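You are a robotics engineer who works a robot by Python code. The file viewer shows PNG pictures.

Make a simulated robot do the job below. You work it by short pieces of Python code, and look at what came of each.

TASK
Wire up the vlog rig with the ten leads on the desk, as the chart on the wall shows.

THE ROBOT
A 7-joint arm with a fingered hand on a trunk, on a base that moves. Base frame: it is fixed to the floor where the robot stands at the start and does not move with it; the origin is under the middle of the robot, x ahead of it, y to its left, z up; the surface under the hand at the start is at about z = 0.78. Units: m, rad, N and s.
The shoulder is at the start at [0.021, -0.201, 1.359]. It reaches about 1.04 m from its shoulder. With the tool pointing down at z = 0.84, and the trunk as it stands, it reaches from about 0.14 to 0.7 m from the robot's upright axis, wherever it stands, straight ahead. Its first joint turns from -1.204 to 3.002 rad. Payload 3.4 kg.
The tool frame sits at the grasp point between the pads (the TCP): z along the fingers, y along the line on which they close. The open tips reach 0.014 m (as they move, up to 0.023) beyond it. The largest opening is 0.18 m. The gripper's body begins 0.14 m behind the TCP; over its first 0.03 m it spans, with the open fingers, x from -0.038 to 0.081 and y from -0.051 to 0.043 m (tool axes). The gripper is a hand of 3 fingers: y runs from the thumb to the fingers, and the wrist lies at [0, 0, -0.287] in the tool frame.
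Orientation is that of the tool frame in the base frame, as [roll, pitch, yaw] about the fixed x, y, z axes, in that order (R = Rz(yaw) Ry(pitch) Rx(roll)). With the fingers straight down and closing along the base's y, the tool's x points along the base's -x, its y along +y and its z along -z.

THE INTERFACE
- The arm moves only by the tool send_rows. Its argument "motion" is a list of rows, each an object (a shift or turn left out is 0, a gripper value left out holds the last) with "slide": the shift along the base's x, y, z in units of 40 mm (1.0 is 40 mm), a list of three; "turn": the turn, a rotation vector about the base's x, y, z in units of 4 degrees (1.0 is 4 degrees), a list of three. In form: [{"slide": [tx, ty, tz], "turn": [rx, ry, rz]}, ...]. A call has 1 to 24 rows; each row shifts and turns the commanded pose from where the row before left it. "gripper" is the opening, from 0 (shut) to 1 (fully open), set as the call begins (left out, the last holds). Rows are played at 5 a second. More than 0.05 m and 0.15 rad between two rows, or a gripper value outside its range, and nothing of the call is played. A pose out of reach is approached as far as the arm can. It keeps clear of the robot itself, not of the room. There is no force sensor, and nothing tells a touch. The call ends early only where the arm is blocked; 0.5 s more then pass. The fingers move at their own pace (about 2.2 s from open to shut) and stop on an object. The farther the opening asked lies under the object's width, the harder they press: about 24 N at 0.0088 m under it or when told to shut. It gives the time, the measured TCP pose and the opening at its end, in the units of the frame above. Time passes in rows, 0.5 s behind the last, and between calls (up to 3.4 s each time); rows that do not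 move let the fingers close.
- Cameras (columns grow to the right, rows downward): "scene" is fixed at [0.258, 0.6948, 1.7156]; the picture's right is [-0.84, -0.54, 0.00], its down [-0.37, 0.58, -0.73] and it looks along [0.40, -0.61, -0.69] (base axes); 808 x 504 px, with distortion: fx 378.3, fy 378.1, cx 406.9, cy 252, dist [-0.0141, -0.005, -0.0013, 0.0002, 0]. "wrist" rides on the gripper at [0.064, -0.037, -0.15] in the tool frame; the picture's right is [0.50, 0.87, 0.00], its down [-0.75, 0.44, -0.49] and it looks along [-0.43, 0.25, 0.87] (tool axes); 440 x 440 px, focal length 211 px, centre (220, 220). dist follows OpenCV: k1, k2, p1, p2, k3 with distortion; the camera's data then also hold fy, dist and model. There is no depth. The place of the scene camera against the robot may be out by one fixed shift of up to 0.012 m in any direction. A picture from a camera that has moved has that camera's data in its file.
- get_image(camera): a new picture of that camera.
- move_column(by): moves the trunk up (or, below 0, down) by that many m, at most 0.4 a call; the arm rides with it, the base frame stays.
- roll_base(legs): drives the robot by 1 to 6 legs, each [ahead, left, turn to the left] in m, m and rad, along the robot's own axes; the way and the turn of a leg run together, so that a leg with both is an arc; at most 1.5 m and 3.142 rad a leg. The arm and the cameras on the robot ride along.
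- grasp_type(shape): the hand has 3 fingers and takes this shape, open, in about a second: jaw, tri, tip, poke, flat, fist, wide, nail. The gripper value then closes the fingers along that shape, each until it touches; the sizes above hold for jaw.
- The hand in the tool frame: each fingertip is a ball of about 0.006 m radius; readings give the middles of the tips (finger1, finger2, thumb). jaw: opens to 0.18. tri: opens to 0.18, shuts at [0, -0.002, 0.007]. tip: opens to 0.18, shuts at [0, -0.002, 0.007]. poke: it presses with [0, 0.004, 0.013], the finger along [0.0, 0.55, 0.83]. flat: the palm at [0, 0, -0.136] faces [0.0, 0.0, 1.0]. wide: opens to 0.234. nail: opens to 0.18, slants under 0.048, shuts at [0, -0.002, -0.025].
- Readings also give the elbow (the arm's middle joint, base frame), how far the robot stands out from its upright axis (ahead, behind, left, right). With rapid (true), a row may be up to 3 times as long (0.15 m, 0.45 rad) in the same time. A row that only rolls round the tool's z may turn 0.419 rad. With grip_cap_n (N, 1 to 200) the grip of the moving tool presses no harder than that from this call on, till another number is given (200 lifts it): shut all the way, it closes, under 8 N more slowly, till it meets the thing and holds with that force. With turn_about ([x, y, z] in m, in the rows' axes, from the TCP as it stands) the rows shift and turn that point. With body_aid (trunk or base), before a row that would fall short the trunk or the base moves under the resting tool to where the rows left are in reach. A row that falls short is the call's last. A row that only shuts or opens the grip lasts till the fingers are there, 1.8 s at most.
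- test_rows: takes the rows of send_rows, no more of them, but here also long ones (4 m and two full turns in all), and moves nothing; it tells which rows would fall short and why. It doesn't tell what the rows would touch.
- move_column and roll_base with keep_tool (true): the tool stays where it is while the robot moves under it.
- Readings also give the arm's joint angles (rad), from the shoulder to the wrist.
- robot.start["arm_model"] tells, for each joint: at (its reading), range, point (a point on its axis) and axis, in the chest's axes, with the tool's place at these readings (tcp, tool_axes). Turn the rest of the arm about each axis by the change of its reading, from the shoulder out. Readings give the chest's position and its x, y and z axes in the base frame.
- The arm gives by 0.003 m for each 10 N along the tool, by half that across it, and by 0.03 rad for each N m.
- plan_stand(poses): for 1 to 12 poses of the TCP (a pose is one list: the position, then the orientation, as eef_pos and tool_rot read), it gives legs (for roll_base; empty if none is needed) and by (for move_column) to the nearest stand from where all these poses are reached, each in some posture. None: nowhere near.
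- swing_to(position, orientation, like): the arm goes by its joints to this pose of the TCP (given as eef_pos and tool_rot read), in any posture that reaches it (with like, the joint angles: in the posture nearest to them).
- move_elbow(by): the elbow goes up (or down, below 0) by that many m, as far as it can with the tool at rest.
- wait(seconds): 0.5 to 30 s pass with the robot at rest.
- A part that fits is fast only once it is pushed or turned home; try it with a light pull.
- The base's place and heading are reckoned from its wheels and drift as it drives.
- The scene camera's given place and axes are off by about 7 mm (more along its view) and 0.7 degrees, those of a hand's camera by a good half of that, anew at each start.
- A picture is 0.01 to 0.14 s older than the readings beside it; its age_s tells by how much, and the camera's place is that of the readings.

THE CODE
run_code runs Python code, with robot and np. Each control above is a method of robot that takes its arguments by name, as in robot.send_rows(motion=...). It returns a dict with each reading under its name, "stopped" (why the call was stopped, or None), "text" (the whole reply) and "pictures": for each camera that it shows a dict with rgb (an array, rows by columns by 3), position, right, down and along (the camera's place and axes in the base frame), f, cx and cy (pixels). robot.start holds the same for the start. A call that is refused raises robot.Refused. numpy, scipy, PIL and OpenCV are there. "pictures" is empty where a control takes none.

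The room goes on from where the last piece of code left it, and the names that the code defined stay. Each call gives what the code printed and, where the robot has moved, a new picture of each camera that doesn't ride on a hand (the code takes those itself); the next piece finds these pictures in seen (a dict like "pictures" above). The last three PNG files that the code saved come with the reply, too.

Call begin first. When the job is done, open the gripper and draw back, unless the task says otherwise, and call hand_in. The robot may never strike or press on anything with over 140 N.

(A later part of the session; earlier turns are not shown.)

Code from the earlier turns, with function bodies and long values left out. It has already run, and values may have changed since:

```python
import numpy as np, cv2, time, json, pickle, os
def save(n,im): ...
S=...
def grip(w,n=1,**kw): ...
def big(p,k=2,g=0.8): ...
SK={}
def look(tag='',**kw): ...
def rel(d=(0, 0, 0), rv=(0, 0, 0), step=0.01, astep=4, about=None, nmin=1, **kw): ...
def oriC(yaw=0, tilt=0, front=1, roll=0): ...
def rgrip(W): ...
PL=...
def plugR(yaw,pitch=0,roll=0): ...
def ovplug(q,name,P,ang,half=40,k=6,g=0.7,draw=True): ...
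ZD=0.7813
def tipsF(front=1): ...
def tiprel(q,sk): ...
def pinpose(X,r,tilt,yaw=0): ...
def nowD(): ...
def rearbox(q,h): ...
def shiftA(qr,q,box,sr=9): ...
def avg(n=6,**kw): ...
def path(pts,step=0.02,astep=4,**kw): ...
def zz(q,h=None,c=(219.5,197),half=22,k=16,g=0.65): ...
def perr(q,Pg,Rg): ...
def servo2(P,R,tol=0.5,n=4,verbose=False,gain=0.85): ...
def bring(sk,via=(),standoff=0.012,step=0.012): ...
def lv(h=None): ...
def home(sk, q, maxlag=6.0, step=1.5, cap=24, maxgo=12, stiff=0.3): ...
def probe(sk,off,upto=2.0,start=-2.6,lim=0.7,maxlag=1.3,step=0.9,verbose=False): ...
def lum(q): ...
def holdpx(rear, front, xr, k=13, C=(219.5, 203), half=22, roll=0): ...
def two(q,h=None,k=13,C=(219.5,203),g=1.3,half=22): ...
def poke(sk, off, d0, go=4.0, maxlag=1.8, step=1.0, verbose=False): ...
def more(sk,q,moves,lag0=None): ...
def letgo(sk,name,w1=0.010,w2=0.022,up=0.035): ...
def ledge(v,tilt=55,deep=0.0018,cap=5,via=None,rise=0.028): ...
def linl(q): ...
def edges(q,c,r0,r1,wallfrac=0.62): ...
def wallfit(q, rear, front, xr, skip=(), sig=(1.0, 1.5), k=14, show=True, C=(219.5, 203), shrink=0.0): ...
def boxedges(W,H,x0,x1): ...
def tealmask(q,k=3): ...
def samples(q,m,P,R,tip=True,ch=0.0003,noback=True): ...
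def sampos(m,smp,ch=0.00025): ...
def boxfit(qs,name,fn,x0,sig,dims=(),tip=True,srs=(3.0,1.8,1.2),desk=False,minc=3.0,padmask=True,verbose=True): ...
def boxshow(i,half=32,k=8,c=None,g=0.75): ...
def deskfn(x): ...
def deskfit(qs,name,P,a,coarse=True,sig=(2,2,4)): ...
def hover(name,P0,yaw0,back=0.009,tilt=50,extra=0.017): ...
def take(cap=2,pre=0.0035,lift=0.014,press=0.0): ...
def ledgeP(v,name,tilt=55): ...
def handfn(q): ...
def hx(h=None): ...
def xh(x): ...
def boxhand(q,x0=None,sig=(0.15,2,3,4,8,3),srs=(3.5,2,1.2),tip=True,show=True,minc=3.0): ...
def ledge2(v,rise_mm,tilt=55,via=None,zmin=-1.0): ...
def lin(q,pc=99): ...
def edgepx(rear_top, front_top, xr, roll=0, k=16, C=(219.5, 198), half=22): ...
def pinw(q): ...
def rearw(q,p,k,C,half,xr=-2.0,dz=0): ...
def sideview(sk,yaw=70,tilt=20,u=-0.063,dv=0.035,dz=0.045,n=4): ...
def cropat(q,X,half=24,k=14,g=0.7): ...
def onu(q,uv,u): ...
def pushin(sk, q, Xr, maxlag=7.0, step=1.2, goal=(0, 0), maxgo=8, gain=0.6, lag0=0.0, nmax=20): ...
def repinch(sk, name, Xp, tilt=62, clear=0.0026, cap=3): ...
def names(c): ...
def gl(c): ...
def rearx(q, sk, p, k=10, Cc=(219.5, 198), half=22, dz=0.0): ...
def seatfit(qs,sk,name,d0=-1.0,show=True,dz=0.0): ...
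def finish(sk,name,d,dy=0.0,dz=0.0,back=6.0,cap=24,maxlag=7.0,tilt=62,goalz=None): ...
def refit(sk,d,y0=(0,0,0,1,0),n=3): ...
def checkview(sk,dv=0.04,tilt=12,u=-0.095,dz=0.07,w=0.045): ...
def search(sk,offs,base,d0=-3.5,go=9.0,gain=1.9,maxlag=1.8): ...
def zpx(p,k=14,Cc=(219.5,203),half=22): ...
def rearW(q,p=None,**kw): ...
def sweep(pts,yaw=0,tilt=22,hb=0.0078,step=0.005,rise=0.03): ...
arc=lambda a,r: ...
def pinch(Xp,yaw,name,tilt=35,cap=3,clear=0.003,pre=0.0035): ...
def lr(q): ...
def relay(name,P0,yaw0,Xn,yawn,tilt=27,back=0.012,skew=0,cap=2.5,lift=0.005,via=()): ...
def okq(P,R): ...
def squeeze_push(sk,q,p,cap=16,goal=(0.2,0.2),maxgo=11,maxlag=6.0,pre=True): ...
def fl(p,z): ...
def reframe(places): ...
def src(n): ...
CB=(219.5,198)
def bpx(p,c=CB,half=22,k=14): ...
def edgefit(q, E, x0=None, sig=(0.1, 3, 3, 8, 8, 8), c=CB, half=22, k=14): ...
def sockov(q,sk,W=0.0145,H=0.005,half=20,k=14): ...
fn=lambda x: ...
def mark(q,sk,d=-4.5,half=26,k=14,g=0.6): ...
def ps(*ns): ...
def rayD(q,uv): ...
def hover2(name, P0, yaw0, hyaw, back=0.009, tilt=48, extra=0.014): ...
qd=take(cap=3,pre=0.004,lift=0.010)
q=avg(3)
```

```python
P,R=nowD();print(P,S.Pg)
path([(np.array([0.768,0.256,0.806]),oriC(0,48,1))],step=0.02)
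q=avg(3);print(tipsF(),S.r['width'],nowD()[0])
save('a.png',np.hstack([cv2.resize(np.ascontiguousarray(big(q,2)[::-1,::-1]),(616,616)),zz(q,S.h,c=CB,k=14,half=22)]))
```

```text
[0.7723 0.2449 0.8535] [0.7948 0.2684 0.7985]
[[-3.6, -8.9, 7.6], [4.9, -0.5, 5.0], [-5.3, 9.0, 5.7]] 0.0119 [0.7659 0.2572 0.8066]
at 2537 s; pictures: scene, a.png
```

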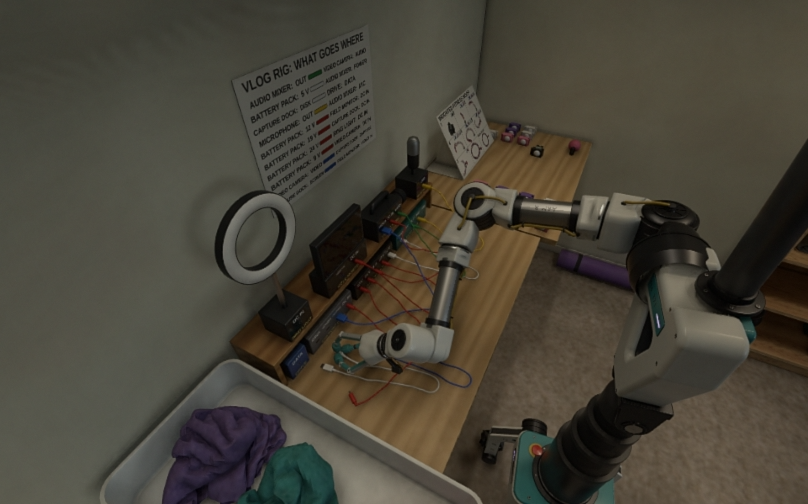

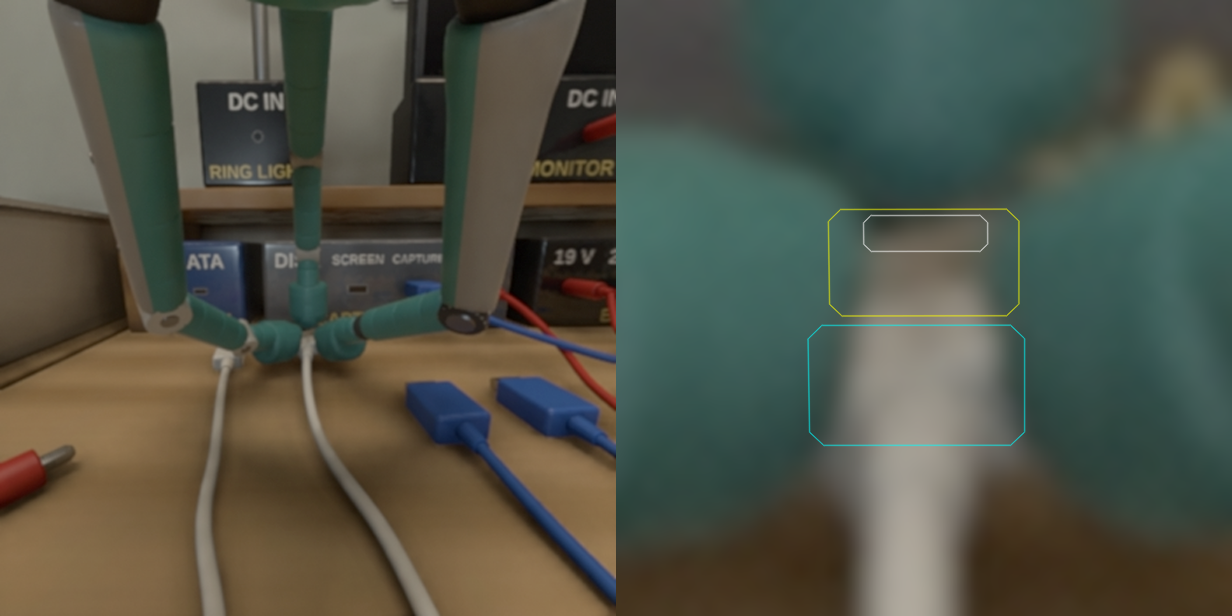

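```python
rel([0,0,-0.006],step=0.003);qa=look()
grip(PL['usbC']['W']+0.008,n=3,grip_cap_n=3);qb=avg(3);print(nowD()[0],tipsF())
rel([0,0,0.02]);q2=avg(3)
P,a=deskfit([q2],'usbC',np.array([0.785,0.257,ZD+0.0036]),np.array([0,0,0.]));print(P,a)
PA,aA=deskfit([q2,S.hq[1]],'usbA',np.array([0.789,0.306,ZD+0.0041]),np.array([3,0,0.]));print(PA,aA)
save('a.png',np.hstack([zz(qa,None,c=CB,k=10,half=22),ovplug(q2,'usbC',P,a,22,10)[::-1,::-1],ovplug(q2,'usbA',PA,aA,22,10)[::-1,::-1]]))
```

```text
[0.7671 0.2553 0.7997] [[-7.6, -14.1, 7.1], [16.0, -0.5, 7.1], [-7.9, 14.4, 6.8]]
[0.7904 0.2559 0.7849] [1.8844 0.     0.    ]
[0.7888 0.306  0.7854] [7.9732 0.     0.    ]
at 2541 s; pictures: scene, a.png
```

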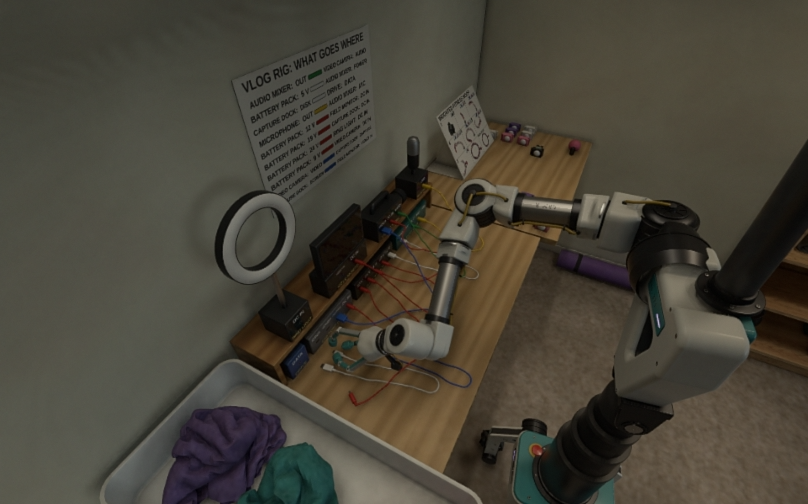

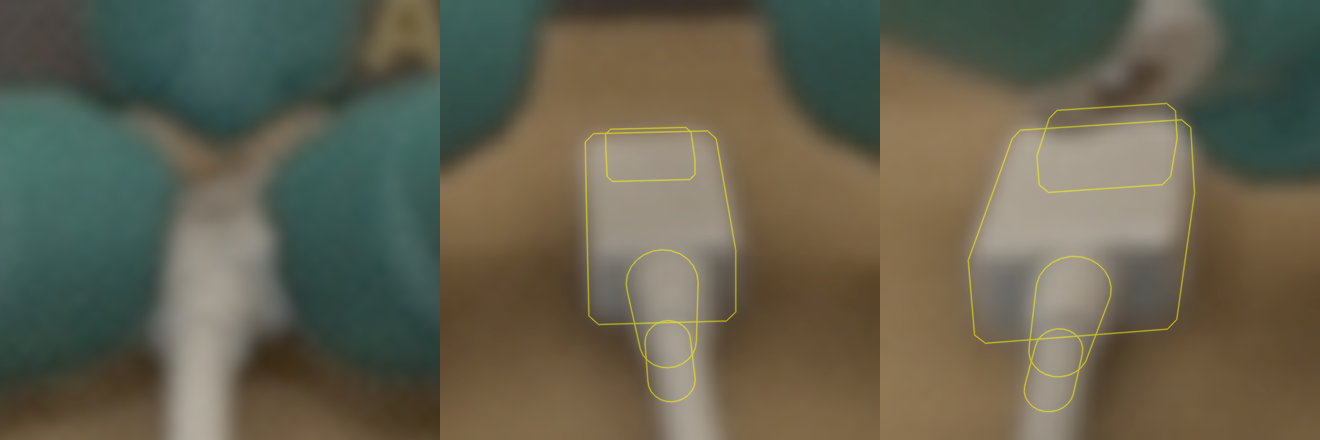

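```python
S.name='usbC';S.tilt=48;S.back=0.0055;S.plug=(P,a)
qd=take(cap=2.5,pre=0.004,lift=0.014)
hb=S.h;m=PL['usbC']
yawA=5.0;rearA=PA-plugR(yawA,0,0)[:,0]*PL['usbA']['L']
Psh=rearA+plugR(yawA,0,0)[:,0]*(m['L']-0.0085);Psh[2]=ZD+0.0082+m['H']/2
Rg=plugR(yawA,0,0)@hb[1].T;Pg=Psh-Rg@hb[0];print(Pg)
path([(Pg+[0,0,0.007],Rg)],step=0.012)
q=servo2(Pg+[0,0,0.004],Rg,tol=0.6,n=2);qa=avg(2)
rel([0,0,-0.004-perr(q,Pg+[0,0,0.004],Rg)[0][2]/1000],step=0.002);qb=avg(3);print(perr(qb,Pg,Rg),tipsF(),S.r['width'])
save('a.png',np.hstack([zz(x,hb,c=(219.5,194),k=9,half=28) for x in (qd,qa,qb)]))
```

```text
shut [ 0.  -0.2 -0.9] 0.0135 [[-6.6, -11.4, 7.2], [9.6, -0.8, 6.4], [-5.9, 11.5, 6.7]]
 lifted [-0.3 -0.2 11.6] 0.0127 [[-6.5, -11.4, 8.3], [9.6, -0.8, 6.4], [-6.6, 11.4, 6.6]]
 on desk tip [ 27.03   0.08 -12.83] rear [ -3.07   0.37 -12.64] ang [-0.55 -0.36 -0.18] [ 2.  -0.1  0. ]
 shift [-0.27 -0.77  0.96]
[0.7584 0.303  0.8058]
(array([-0.12, -0.1 ,  0.57]), array([ 0.22,  0.24, -0.12])) [[-6.5, -11.4, 8.3], [9.6, -0.8, 6.4], [-6.6, 11.4, 6.6]] 0.0127
at 2551 s; pictures: scene, b.png, a.png
```

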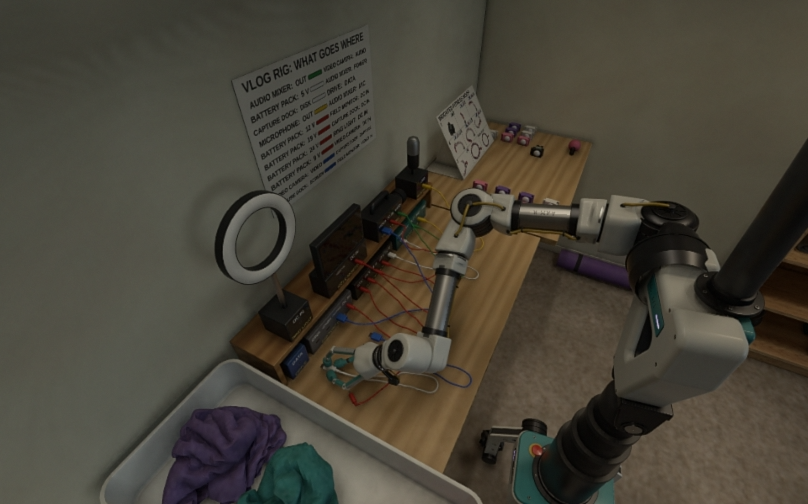

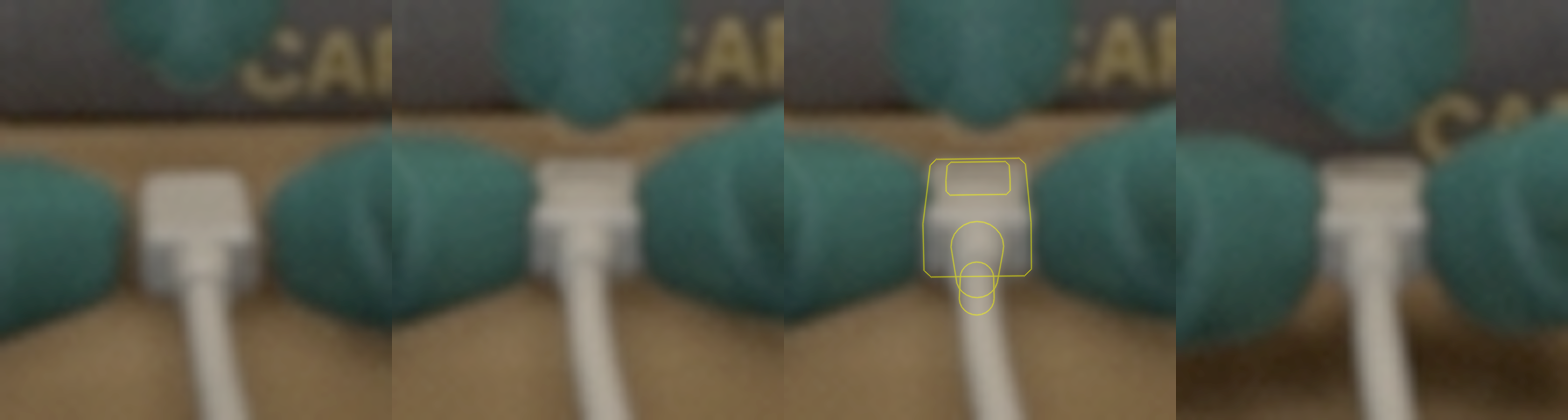

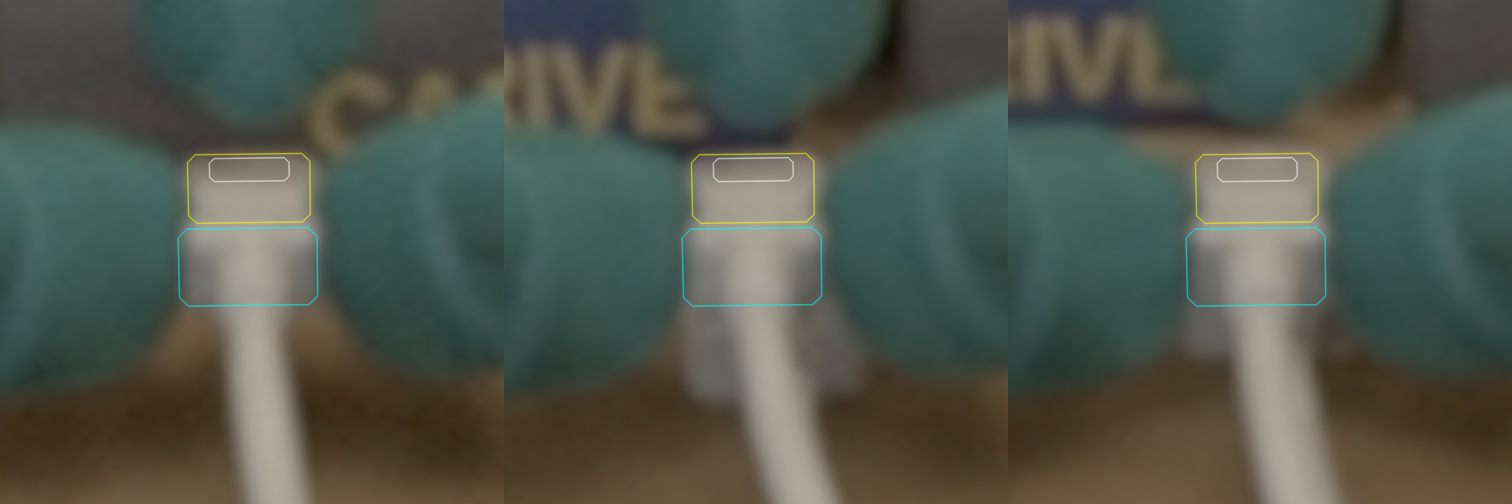

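```python
wg=2*rgrip(m['W'])-0.012;print(wg)
rel([0,0,-0.0008]);grip(wg+0.0025,n=3,grip_cap_n=3);qa=avg(2);print(tipsF(),S.r['width'])
rel([0,0,-0.0036],step=0.002);qb=avg(2);print(perr(qb,Pg,Rg)[0])
grip(max(wg-0.009,0),n=6,grip_cap_n=3);qc=avg(3);print(perr(qc,Pg,Rg)[0],tipsF(),S.r['width'])
rel([0,0,0.012],step=0.004);qd=avg(4);print(tipsF(),S.r['width'])
save('a.png',np.hstack([zz(x,hb,c=(219.5,194),k=7,half=28) for x in (qa,qb,qc,qd)]))
```

```text
0.016060046189376447
[[-7.7, -12.9, 8.8], [15.2, 0.1, 6.6], [-7.1, 12.9, 6.2]] 0.0177
[ 0.24  0.97 -4.78]
[ 0.47  1.02 -4.97] [[-4.9, -11.6, 8.2], [10.3, -0.6, 7.3], [-6.3, 11.4, 6.9]] 0.0114
[[-4.9, -11.6, 8.2], [10.3, -0.6, 7.3], [-6.3, 11.4, 6.9]] 0.0113
at 2556 s; pictures: scene, a.png
```

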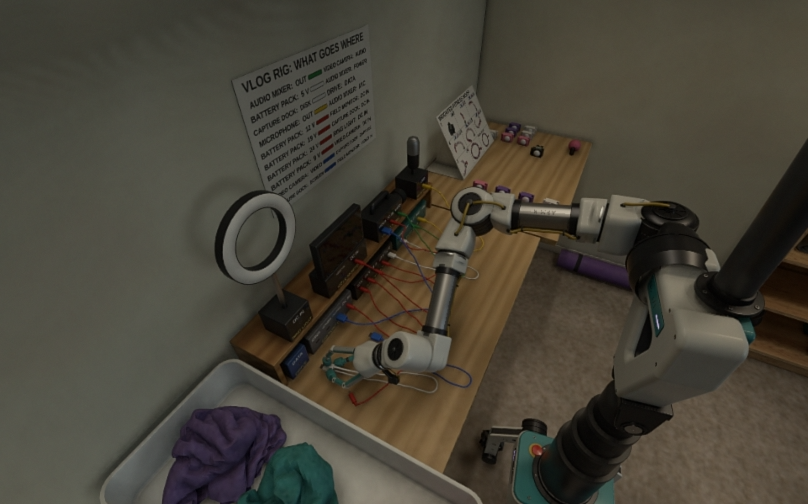

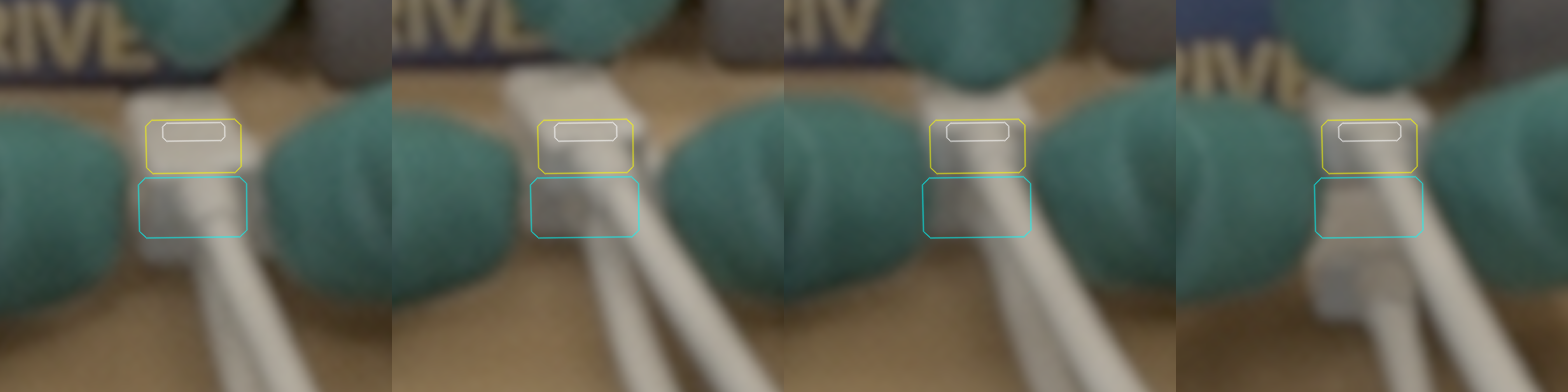

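```python
sk='drive.DATA';S.ang=(0,0,0)
path([(np.array([0.77,0.335,0.83]),oriC(2,52,1))],step=0.01)
qw=avg(8);print(tipsF(),S.r['width'])
save('a.png',np.hstack([zz(qd,None,c=CB,k=14,half=22,g=1.0),zz(qw,None,c=CB,k=14,half=22,g=1.0)]));save('b.png',np.ascontiguousarray(big(qw,2)[::-1,::-1]))
```

```text
[[-4.9, -11.6, 8.2], [9.1, 0.2, 6.4], [-6.3, 11.4, 6.9]] 0.0118
at 2557 s; pictures: scene, a.png, b.png
```

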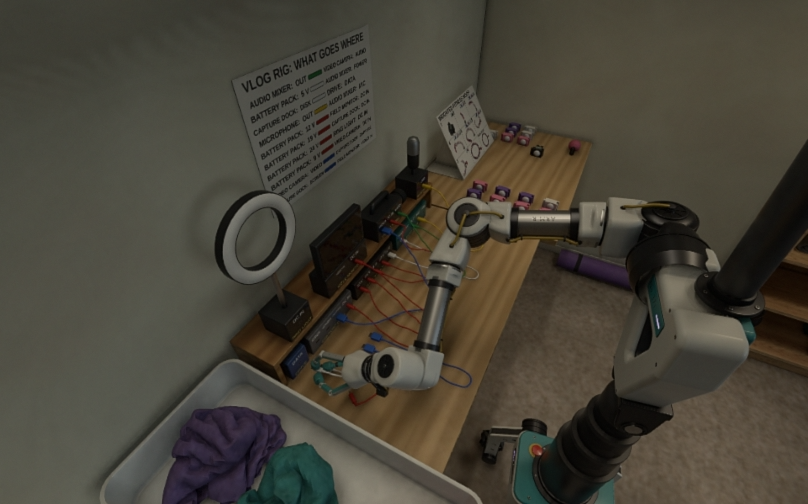

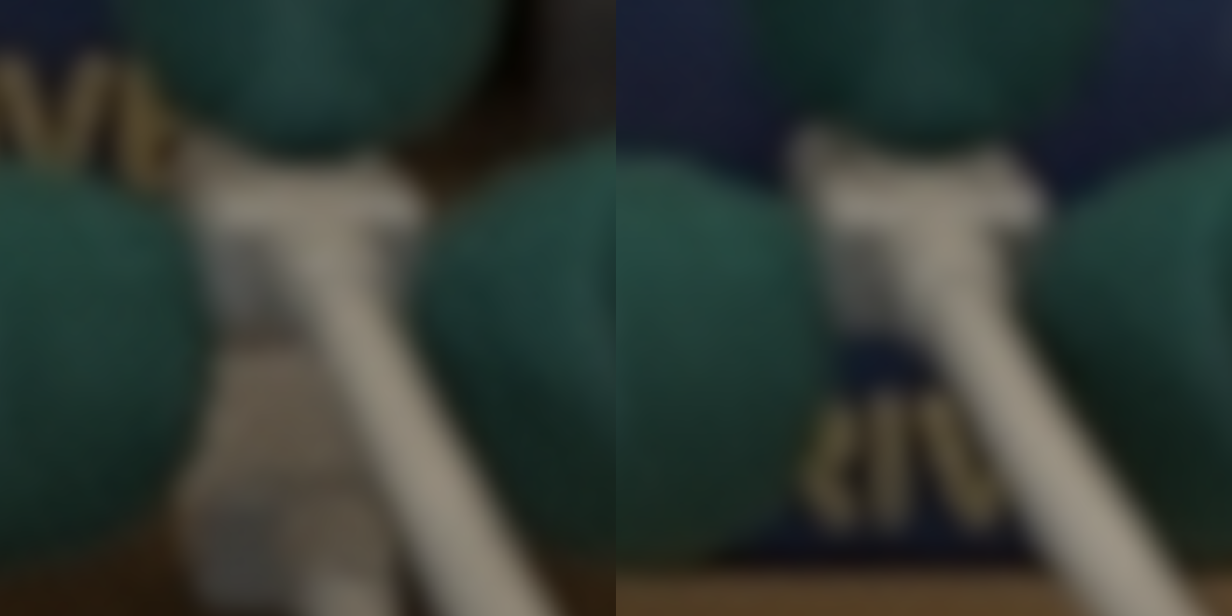

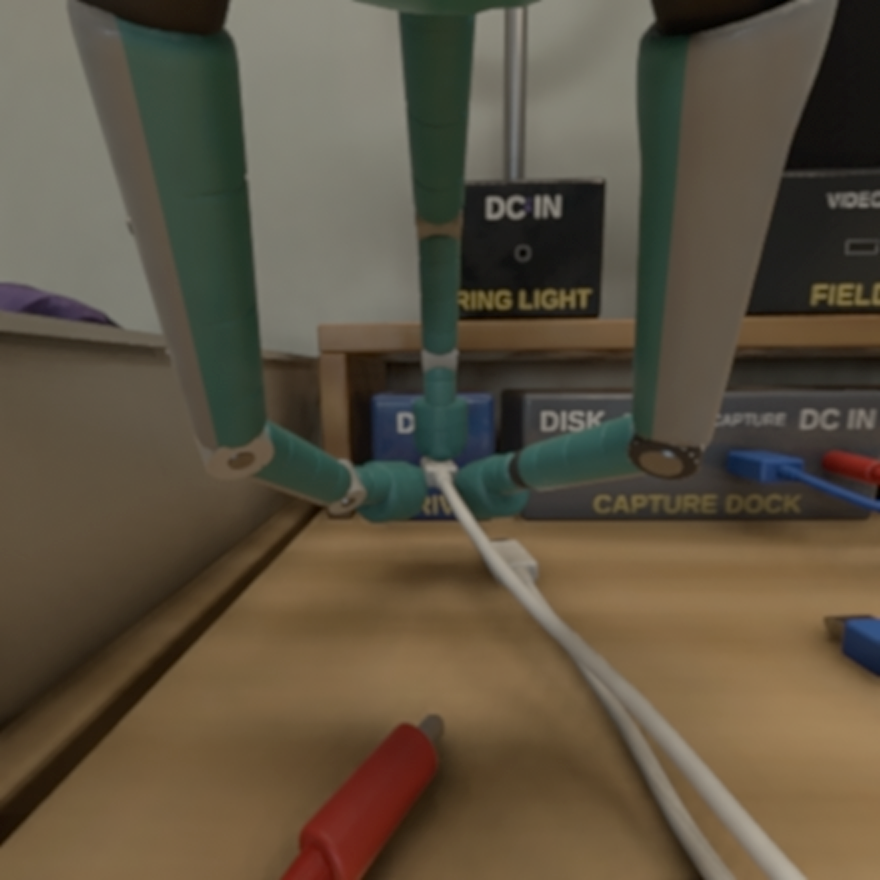

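```python
x0=hx(hb);x0[0]=23.5;x0[2]+=6;x0[3]=6
im=edgefit(qw,dict(rt=[(230,226),(410,230)],rb=[(240,331)],lt=[(177,150),(203,205)],gt=[(400,160),(429,205)],ft=[(192,128),(383,140)],rl=[(211,280)]),x0=x0,sig=(0.2,3,3,8,8,4))
ks=sockov(S.hq[1],sk,0.0085,0.003)
qv=bring(sk,[],standoff=0.012)
print(shiftA(qw,qv,rearbox(qw,S.h),7).round(2))
S.lag=0
q,d=poke(sk,(0,0),-7,go=11,maxlag=1.5)
save('a.png',np.hstack([im,zz(q,S.h,c=CB,k=14,half=22)]))
```

```text
tip [30.03  2.93 -8.73] rear [ 0.18 -0.78 -7.49] ang [ 7.08 -2.36  3.71] infl 0.13 sd [0.2 0.4 0.2 1.1 0.6 1.2 0.1] res [ 0.5  0.6 -1.  -0.6 -0.4  0.7  0.6 -0.2  0.4  0.1]
  at [array([-10.6 ,  -0.91,   2.28]), array([-0.07, -0.02,  0.08])] [[-4.9, -11.6, 8.2], [9.1, 0.2, 6.4], [-6.3, 11.4, 6.9]] 0.0118
[-0.26 -0.18  0.99]
 poke (0, 0) -> [ 3.37  0.26 -0.37] lag 1.65 -5.9/-0.1(-0.0,-0.2) -5.0/0.0(-0.0,-0.2) -5.0/1.0(-0.0,-0.2) -4.2/1.2(-0.0,-0.2) -1.5/-0.5(0.0,-0.2) -0.3/-0.7(0.0,-0.2) 0.3/-0.3(0.0,-0.2) 0.4/0.6(0.0,-0.2) 1.3/0.8(-0.9,-1.0) 2.3/0.7(-1.1,-1.0) 3.2/0.8(-1.0,-1.2) 3.4/1.6(-1.1,-1.2)
at 2565 s; pictures: scene, a.png
```

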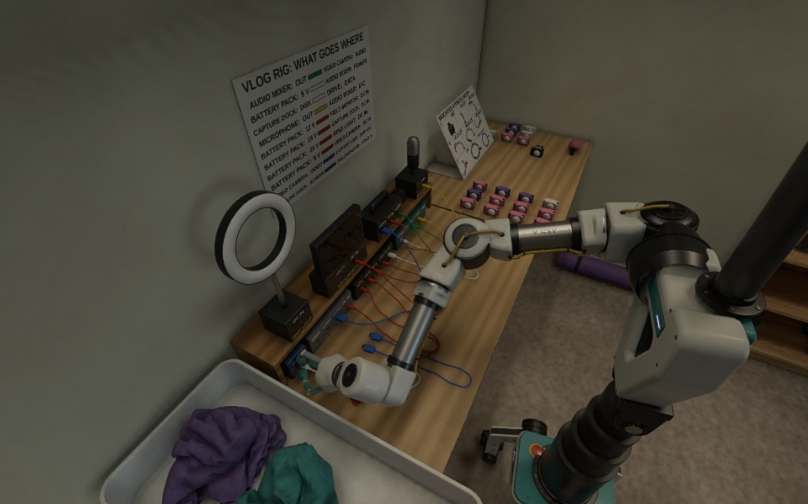

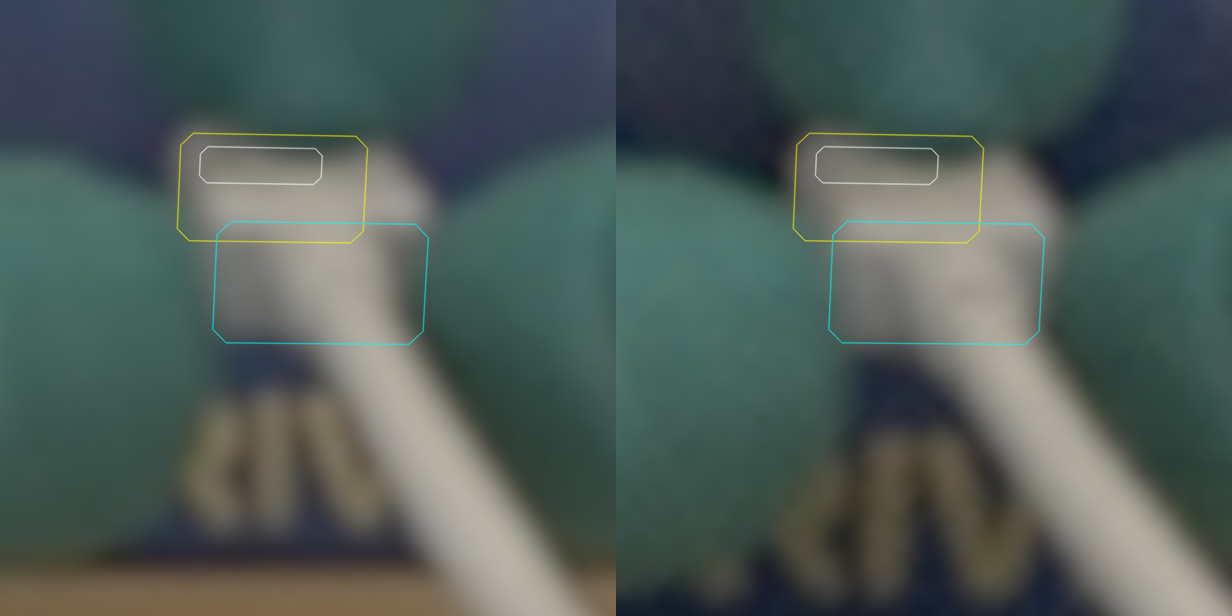

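```python
rel([-0.0013,0,0]);qa=avg(4)
rel([0,0,0.0022]);qb=avg(4)
rel([0,0,-0.0034]);qc=avg(4)
box=rearbox(qa,S.h)
for x in (qa,qb,qc): print(tiprel(x,sk)[0].round(2),shiftA(qa,x,box,5).round(2))
print(tipsF(),S.r['width'])
save('a.png',np.hstack([mark(x,sk,-4,half=18,k=14,g=1.0) for x in (qa,qb,qc)]))
```

```text
[ 3.39  0.32 -0.32] [ 0.08 -0.17  1.  ]
[3.16 0.04 2.34] [-0.58 -0.26  0.89]
[3.16 0.28 0.05] [ 0.3  -0.38  0.97]
[[-6.3, -10.0, 7.2], [7.4, 0.4, 5.5], [-6.3, 11.4, 6.9]] 0.0121
at 2567 s; pictures: scene, a.png
```

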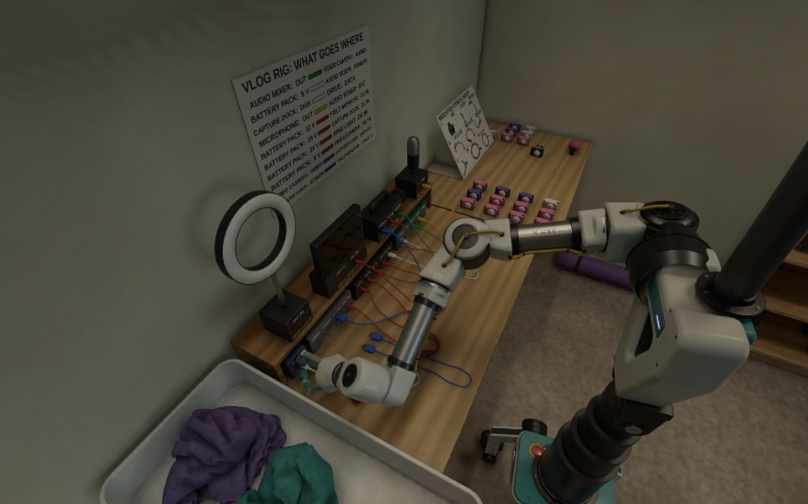

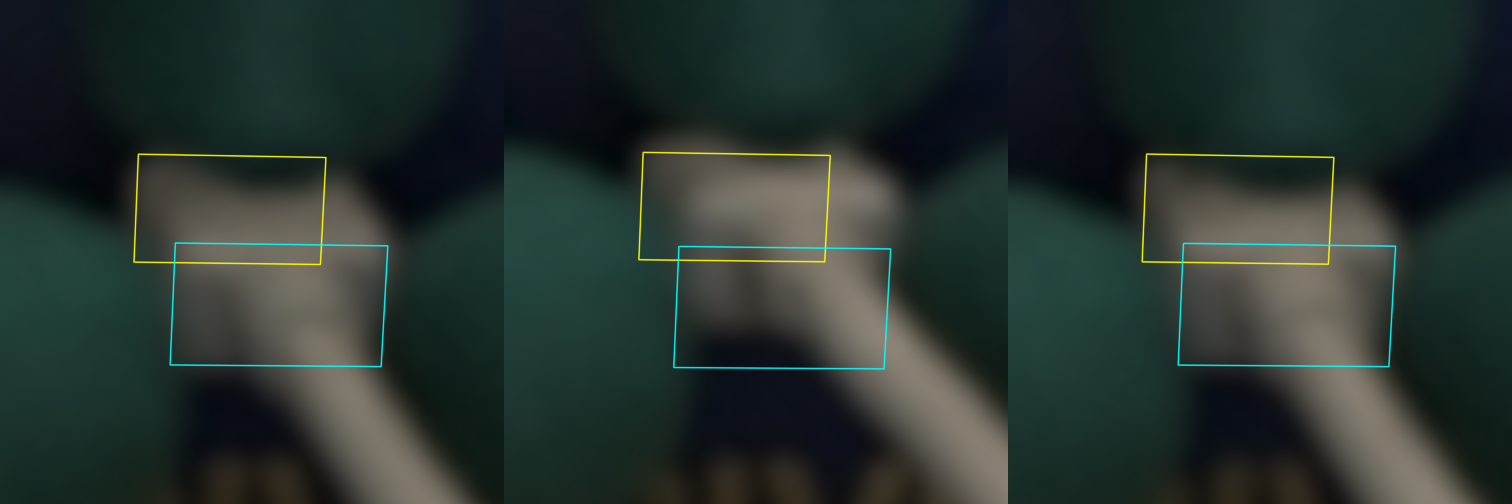

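```python
rel([0.0008,0,0.0004]);qc=avg(3)
grip(max(wg-0.009,0),n=3,grip_cap_n=14);q2=avg(4);print(tipsF(),S.r['width'],shiftA(qc,q2,box,5).round(2),tiprel(q2,sk)[0])
save('a.png',np.hstack([mark(x,sk,-4,half=18,k=14,g=0.8) for x in (qc,q2)]))
```

```text
[[-4.9, -11.6, 6.7], [5.8, -0.8, 4.9], [-5.6, 9.0, 6.0]] 0.0118 [ 1.81 -0.83  0.93] [4.1674 0.7285 1.4395]
at 2568 s; pictures: scene, a.png
```

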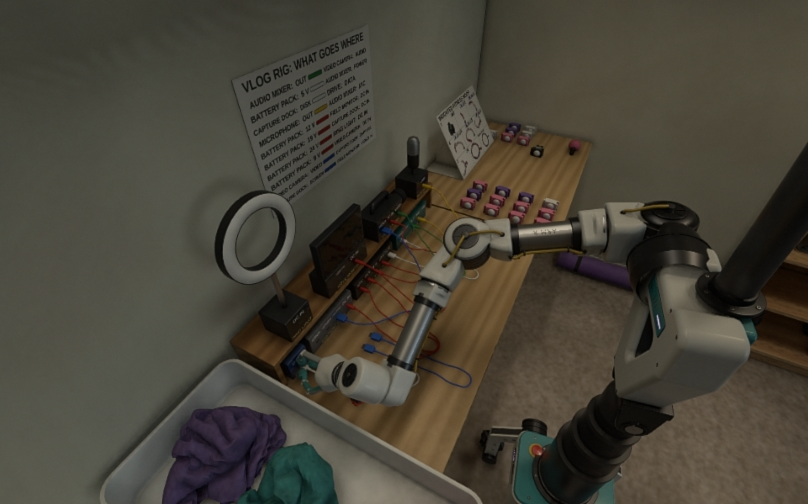

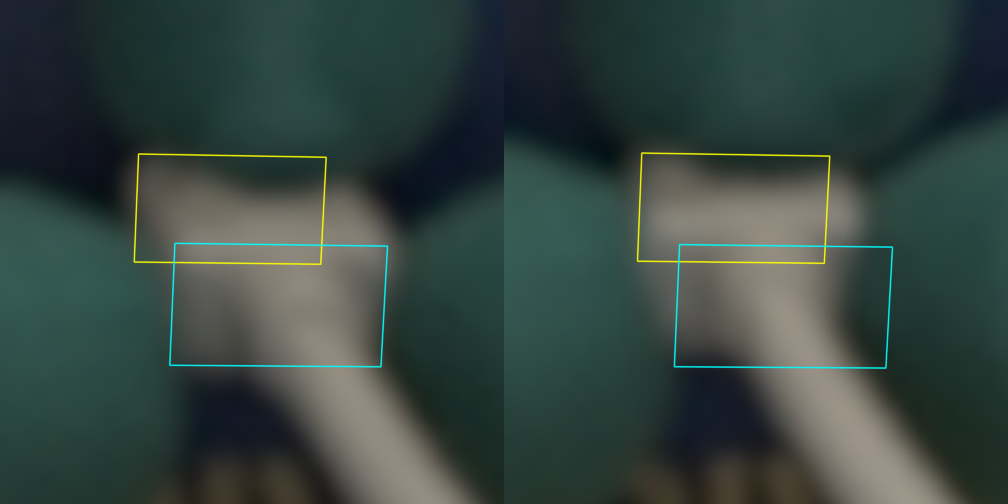

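```python
Xr=SK[sk]+np.array([-27.5,1.55,0.7])/1000
q=pushin(sk,q2,Xr,maxlag=5.5,step=1.0,goal=(0,0),lag0=0.3,maxgo=7,nmax=11)
print(tipsF(),S.r['width'])
save('a.png',np.hstack([mark(q2,sk,-4,half=18,k=14,g=0.8),mark(q,sk,0,half=18,k=14,g=0.8)]))
```

```text
rear [-27.43   1.57   0.48] lag 1.23 adv 0.07 [-0.04 -0.27  1.  ] 0.0119 13
   rear [-26.96   1.18   0.25] lag 1.76 adv 0.47 [-0.34 -0.41  0.98] 0.0124 12
   rear [-26.84   1.09   0.25] lag 2.64 adv 0.12 [-0.37 -0.41  0.97] 0.0125 12
   rear [-25.58   0.46  -0.28] lag 2.38 adv 1.26 [-0.54 -0.8   0.96] 0.0124 12
   rear [-25.29   0.43  -0.6 ] lag 3.09 adv 0.29 [-0.46 -1.14  0.97] 0.0125 12
   rear [-24.79  -0.05  -0.64] lag 3.59 adv 0.49 [-0.49 -1.33  0.96] 0.0125 12
   rear [-23.91   0.04  -0.63] lag 3.71 adv 0.88 [-0.41 -1.63  0.97] 0.0125 12
   rear [-23.44   0.28  -0.49] lag 4.24 adv 0.47 [-0.43 -1.81  0.96] 0.0124 12
   rear [-21.24   0.11  -0.07] lag 3.04 adv 2.20 [-0.14 -1.25  0.99] 0.0123 11
   SNAP
   rear [-21.    -0.24   0.51] lag 3.80 adv 0.24 [-0.31 -1.27  0.98] 0.012 11
[[-5.7, -10.1, 6.5], [4.6, 0.4, 5.1], [-5.6, 9.0, 6.0]] 0.012
at 2574 s; pictures: scene, a.png
```

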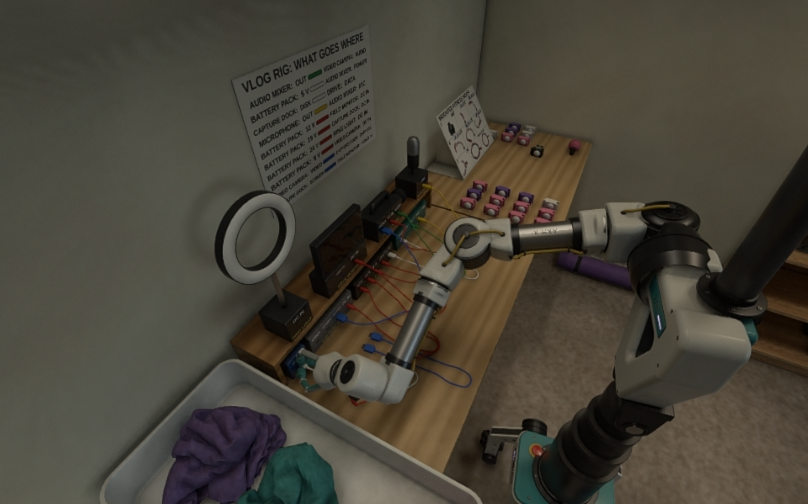

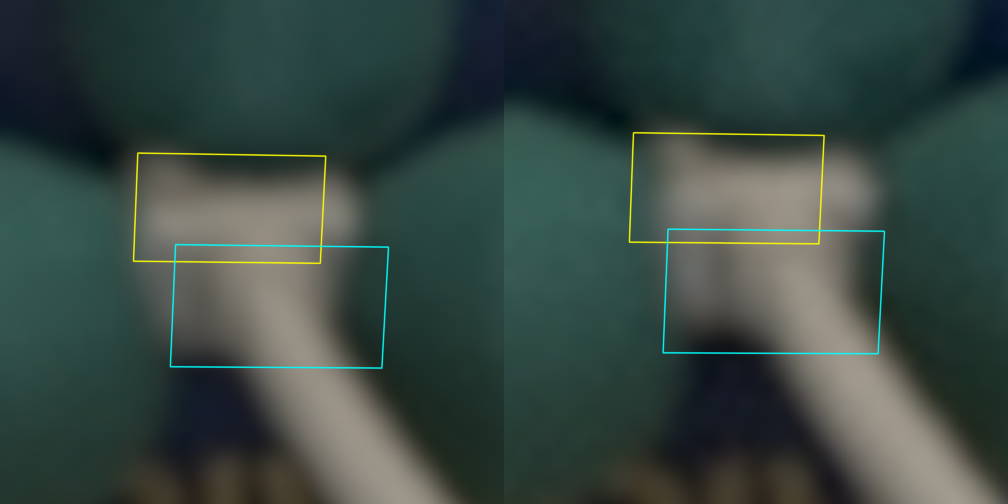

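```python
q=pushin(sk,q,S.Xr+[0,0,0.0006],maxlag=5.2,step=1.0,goal=(0,0),lag0=S.lag,maxgo=3,nmax=3)
letgo(sk,'usbC',w1=0.008,w2=0.014)
rel([0,-0.02,0.005])
qk=checkview(sk,dv=-0.035)
y=seatfit([qk],sk,'usbC')
save('a.png',np.hstack([mark(qk,sk,0,half=30,k=12,g=0.9),cv2.resize(np.ascontiguousarray(big(qk,2)[::-1,::-1]),(720,720))]))
```

```text
rear [-20.74  -0.43   0.73] lag 4.54 adv 0.25 [-0.34 -0.27  0.98] 0.0121 11
   rear [-20.34  -0.52   0.77] lag 5.14 adv 0.40 [-0.64 -0.48  0.97] 0.0124 12
   rear [-19.96  -0.57  -0.19] lag 5.76 adv 0.38 [-1.19 -1.1   0.99] 0.0122 12
 boxfit [-0.02 -1.03 -1.17  0.74] {} sd [0.31 0.17 0.79 1.78] n 68 med 1.27
at 2587 s; pictures: scene, b.png, a.png
```

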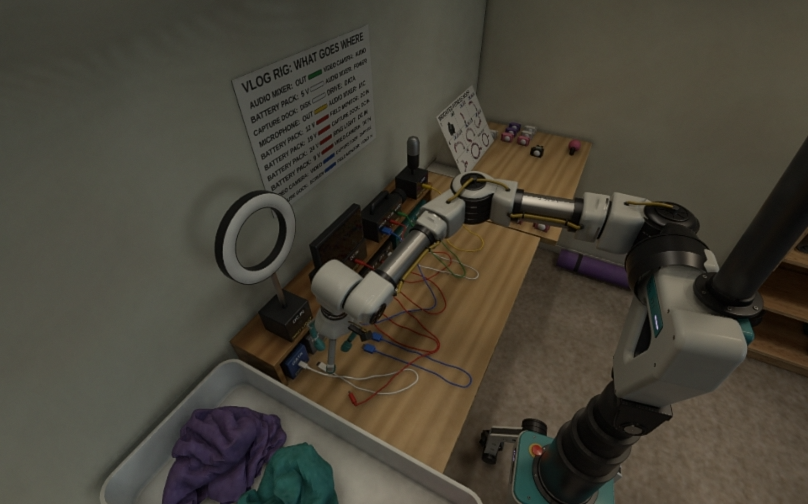

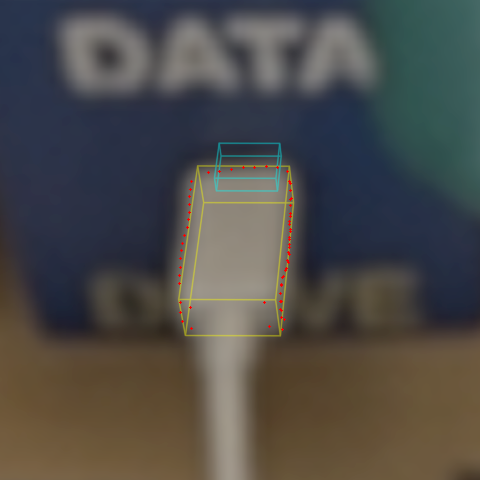

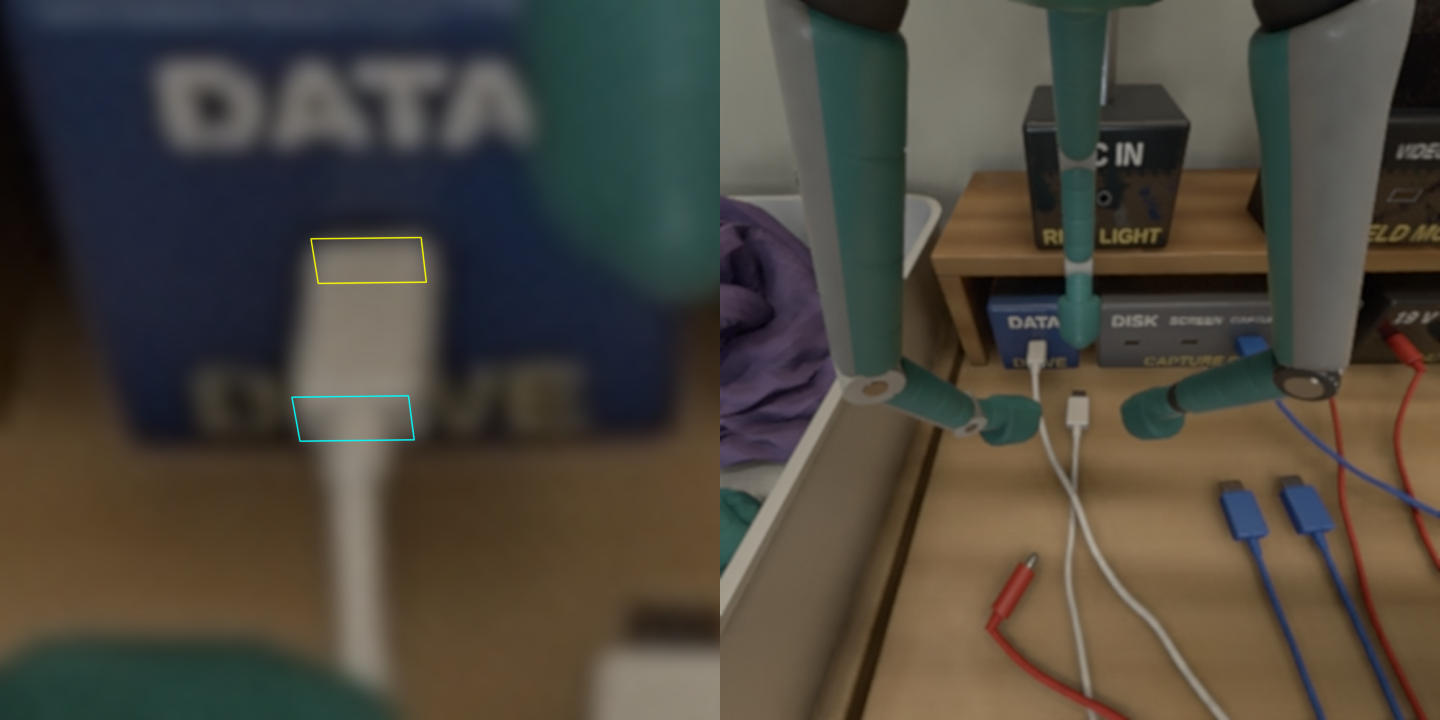

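```python
P,a=deskfit([qk],'usbA',np.array([0.795,0.307,ZD+0.0041]),np.array([0,0,0.]));print(P,a)
rel([-0.015,0,0])
q1,q2=hover('usbA',P[:2],a[0],back=0.006,tilt=48,extra=0.012)
```

```text
[0.8028 0.3074 0.7854] [-3.1542  0.      0.    ]
 plug [803.2 307.3 785.4] [-3.7  0.   0. ]
at 2592 s; pictures: scene, a.png
```

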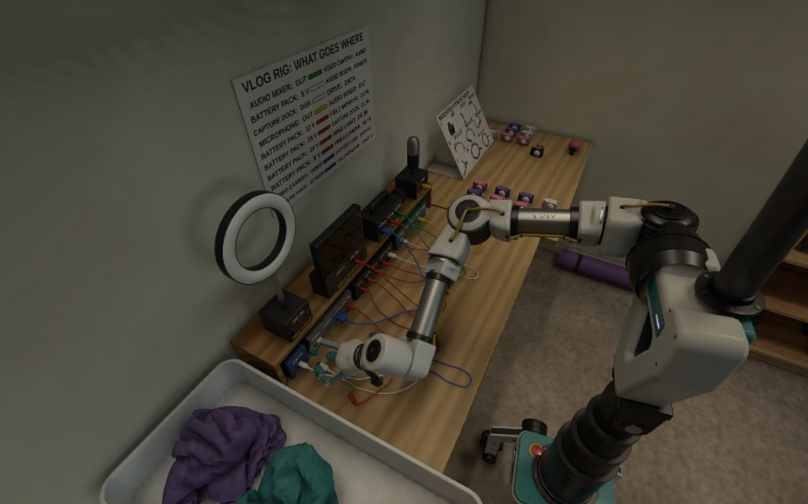

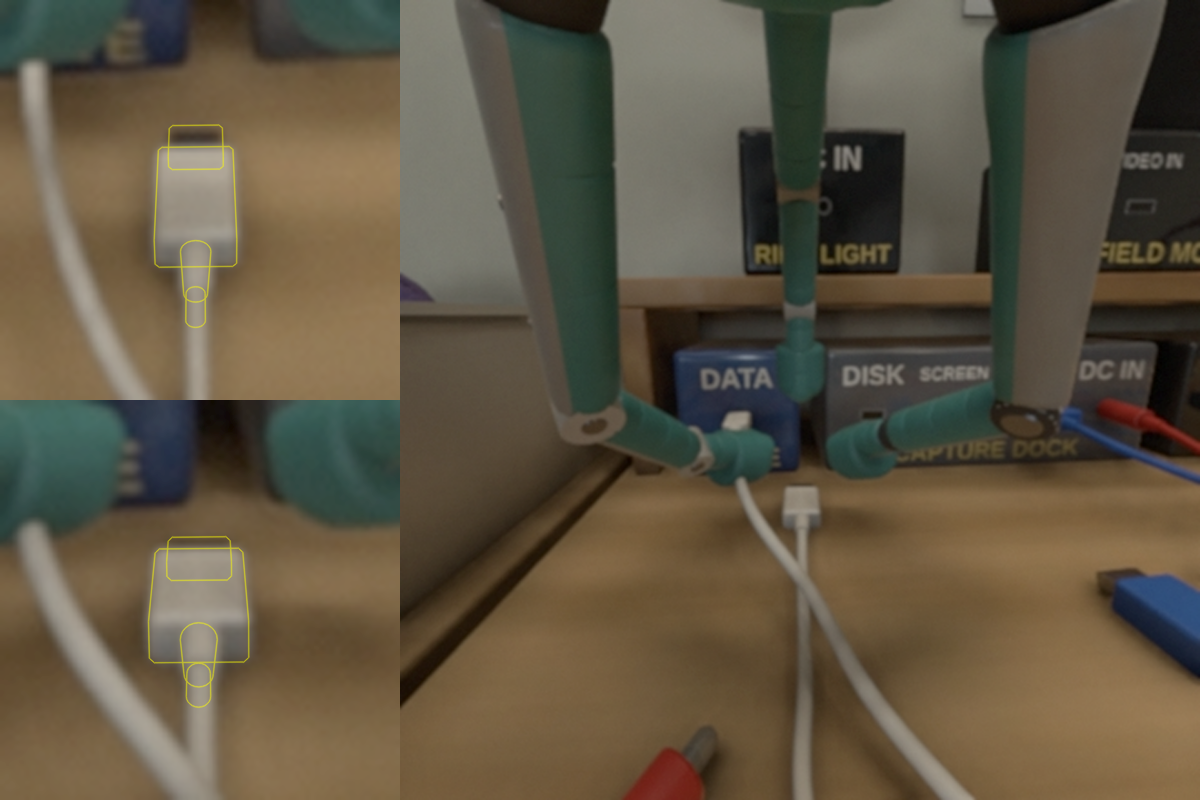

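```python
grip(0.0,n=3,grip_cap_n=3)
Pp,Rp=pinpose([0.786,0.3075,ZD+0.0082+0.0066],0.005,48,0)
q=servo2(Pp+[0,0,0.005],Rp,tol=0.6,n=2);z=perr(q,Pp,Rp)[0][2]/1000
rel([0,0,-z-0.0018],step=0.003);qa=look();print(perr(qa,Pp,Rp)[0],tipsF())
rel([-0.008,-0.028,0],step=0.004);qb=look();print(perr(qb,Pp+[-0.008,-0.028,0],Rp)[0])
rel([0,0,0.02],step=0.006);grip(0.028,n=2,grip_cap_n=5);q=avg(2)
P,a=deskfit([q],'usbA',np.array([0.795,0.281,ZD+0.0041]),np.array([-10,0,0.]));print(P,a)
save('a.png',np.hstack([zz(qa,None,c=CB,k=7,half=36),zz(qb,None,c=CB,k=7,half=36),ovplug(q,'usbA',P,a,36,7)[::-1,::-1]]))
```

```text
[-0.66 -0.54  1.34] [[-2.5, -5.3, 7.7], [5.0, -0.5, 8.4], [-2.6, 2.9, 7.7]]
[-0.26 -0.54 -1.65]
[0.8972 0.2858 0.7854] [2.4396 0.     0.    ]
at 2600 s; pictures: scene, a.png
```

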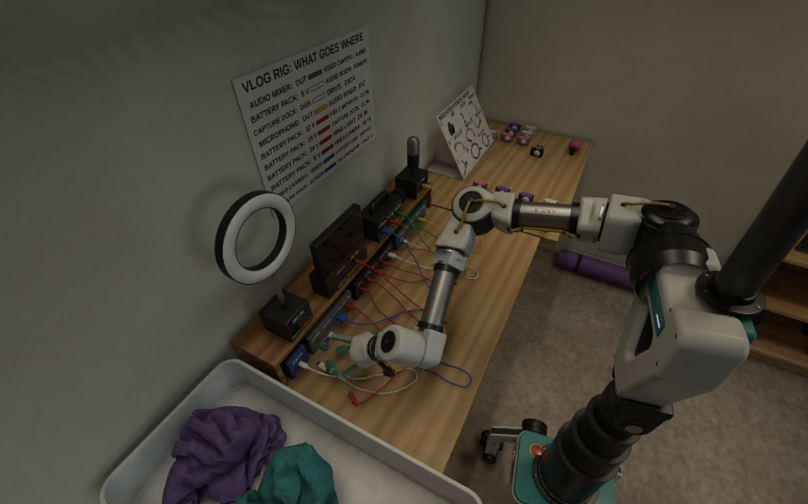

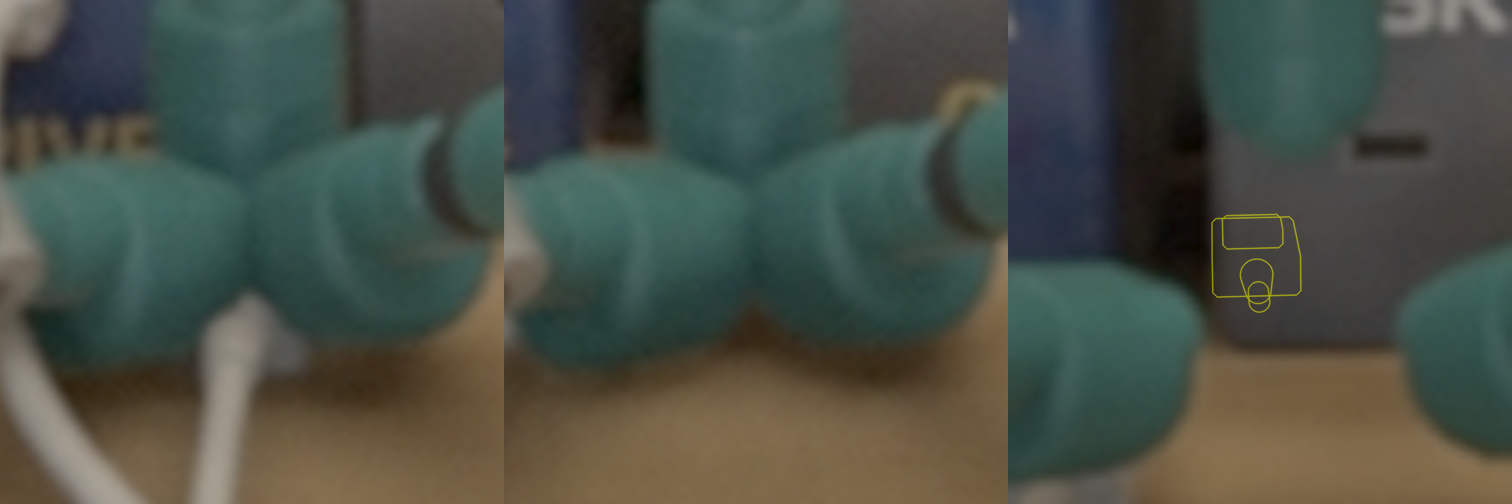

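```python
rel([-0.015,0.015,0.02]);q=avg(3)
P,a=deskfit([q],'usbA',np.array([0.802,0.306,ZD+0.0041]),np.array([-4,0,0.]));print(P,a)
save('a.png',np.hstack([cv2.resize(np.ascontiguousarray(big(q,2)[::-1,::-1]),(720,720)),ovplug(q,'usbA',P,a,36,10)[::-1,::-1]]))
```

```text
[0.804  0.3069 0.7854] [-3.1417  0.      0.    ]
at 2601 s; pictures: scene, a.png
```

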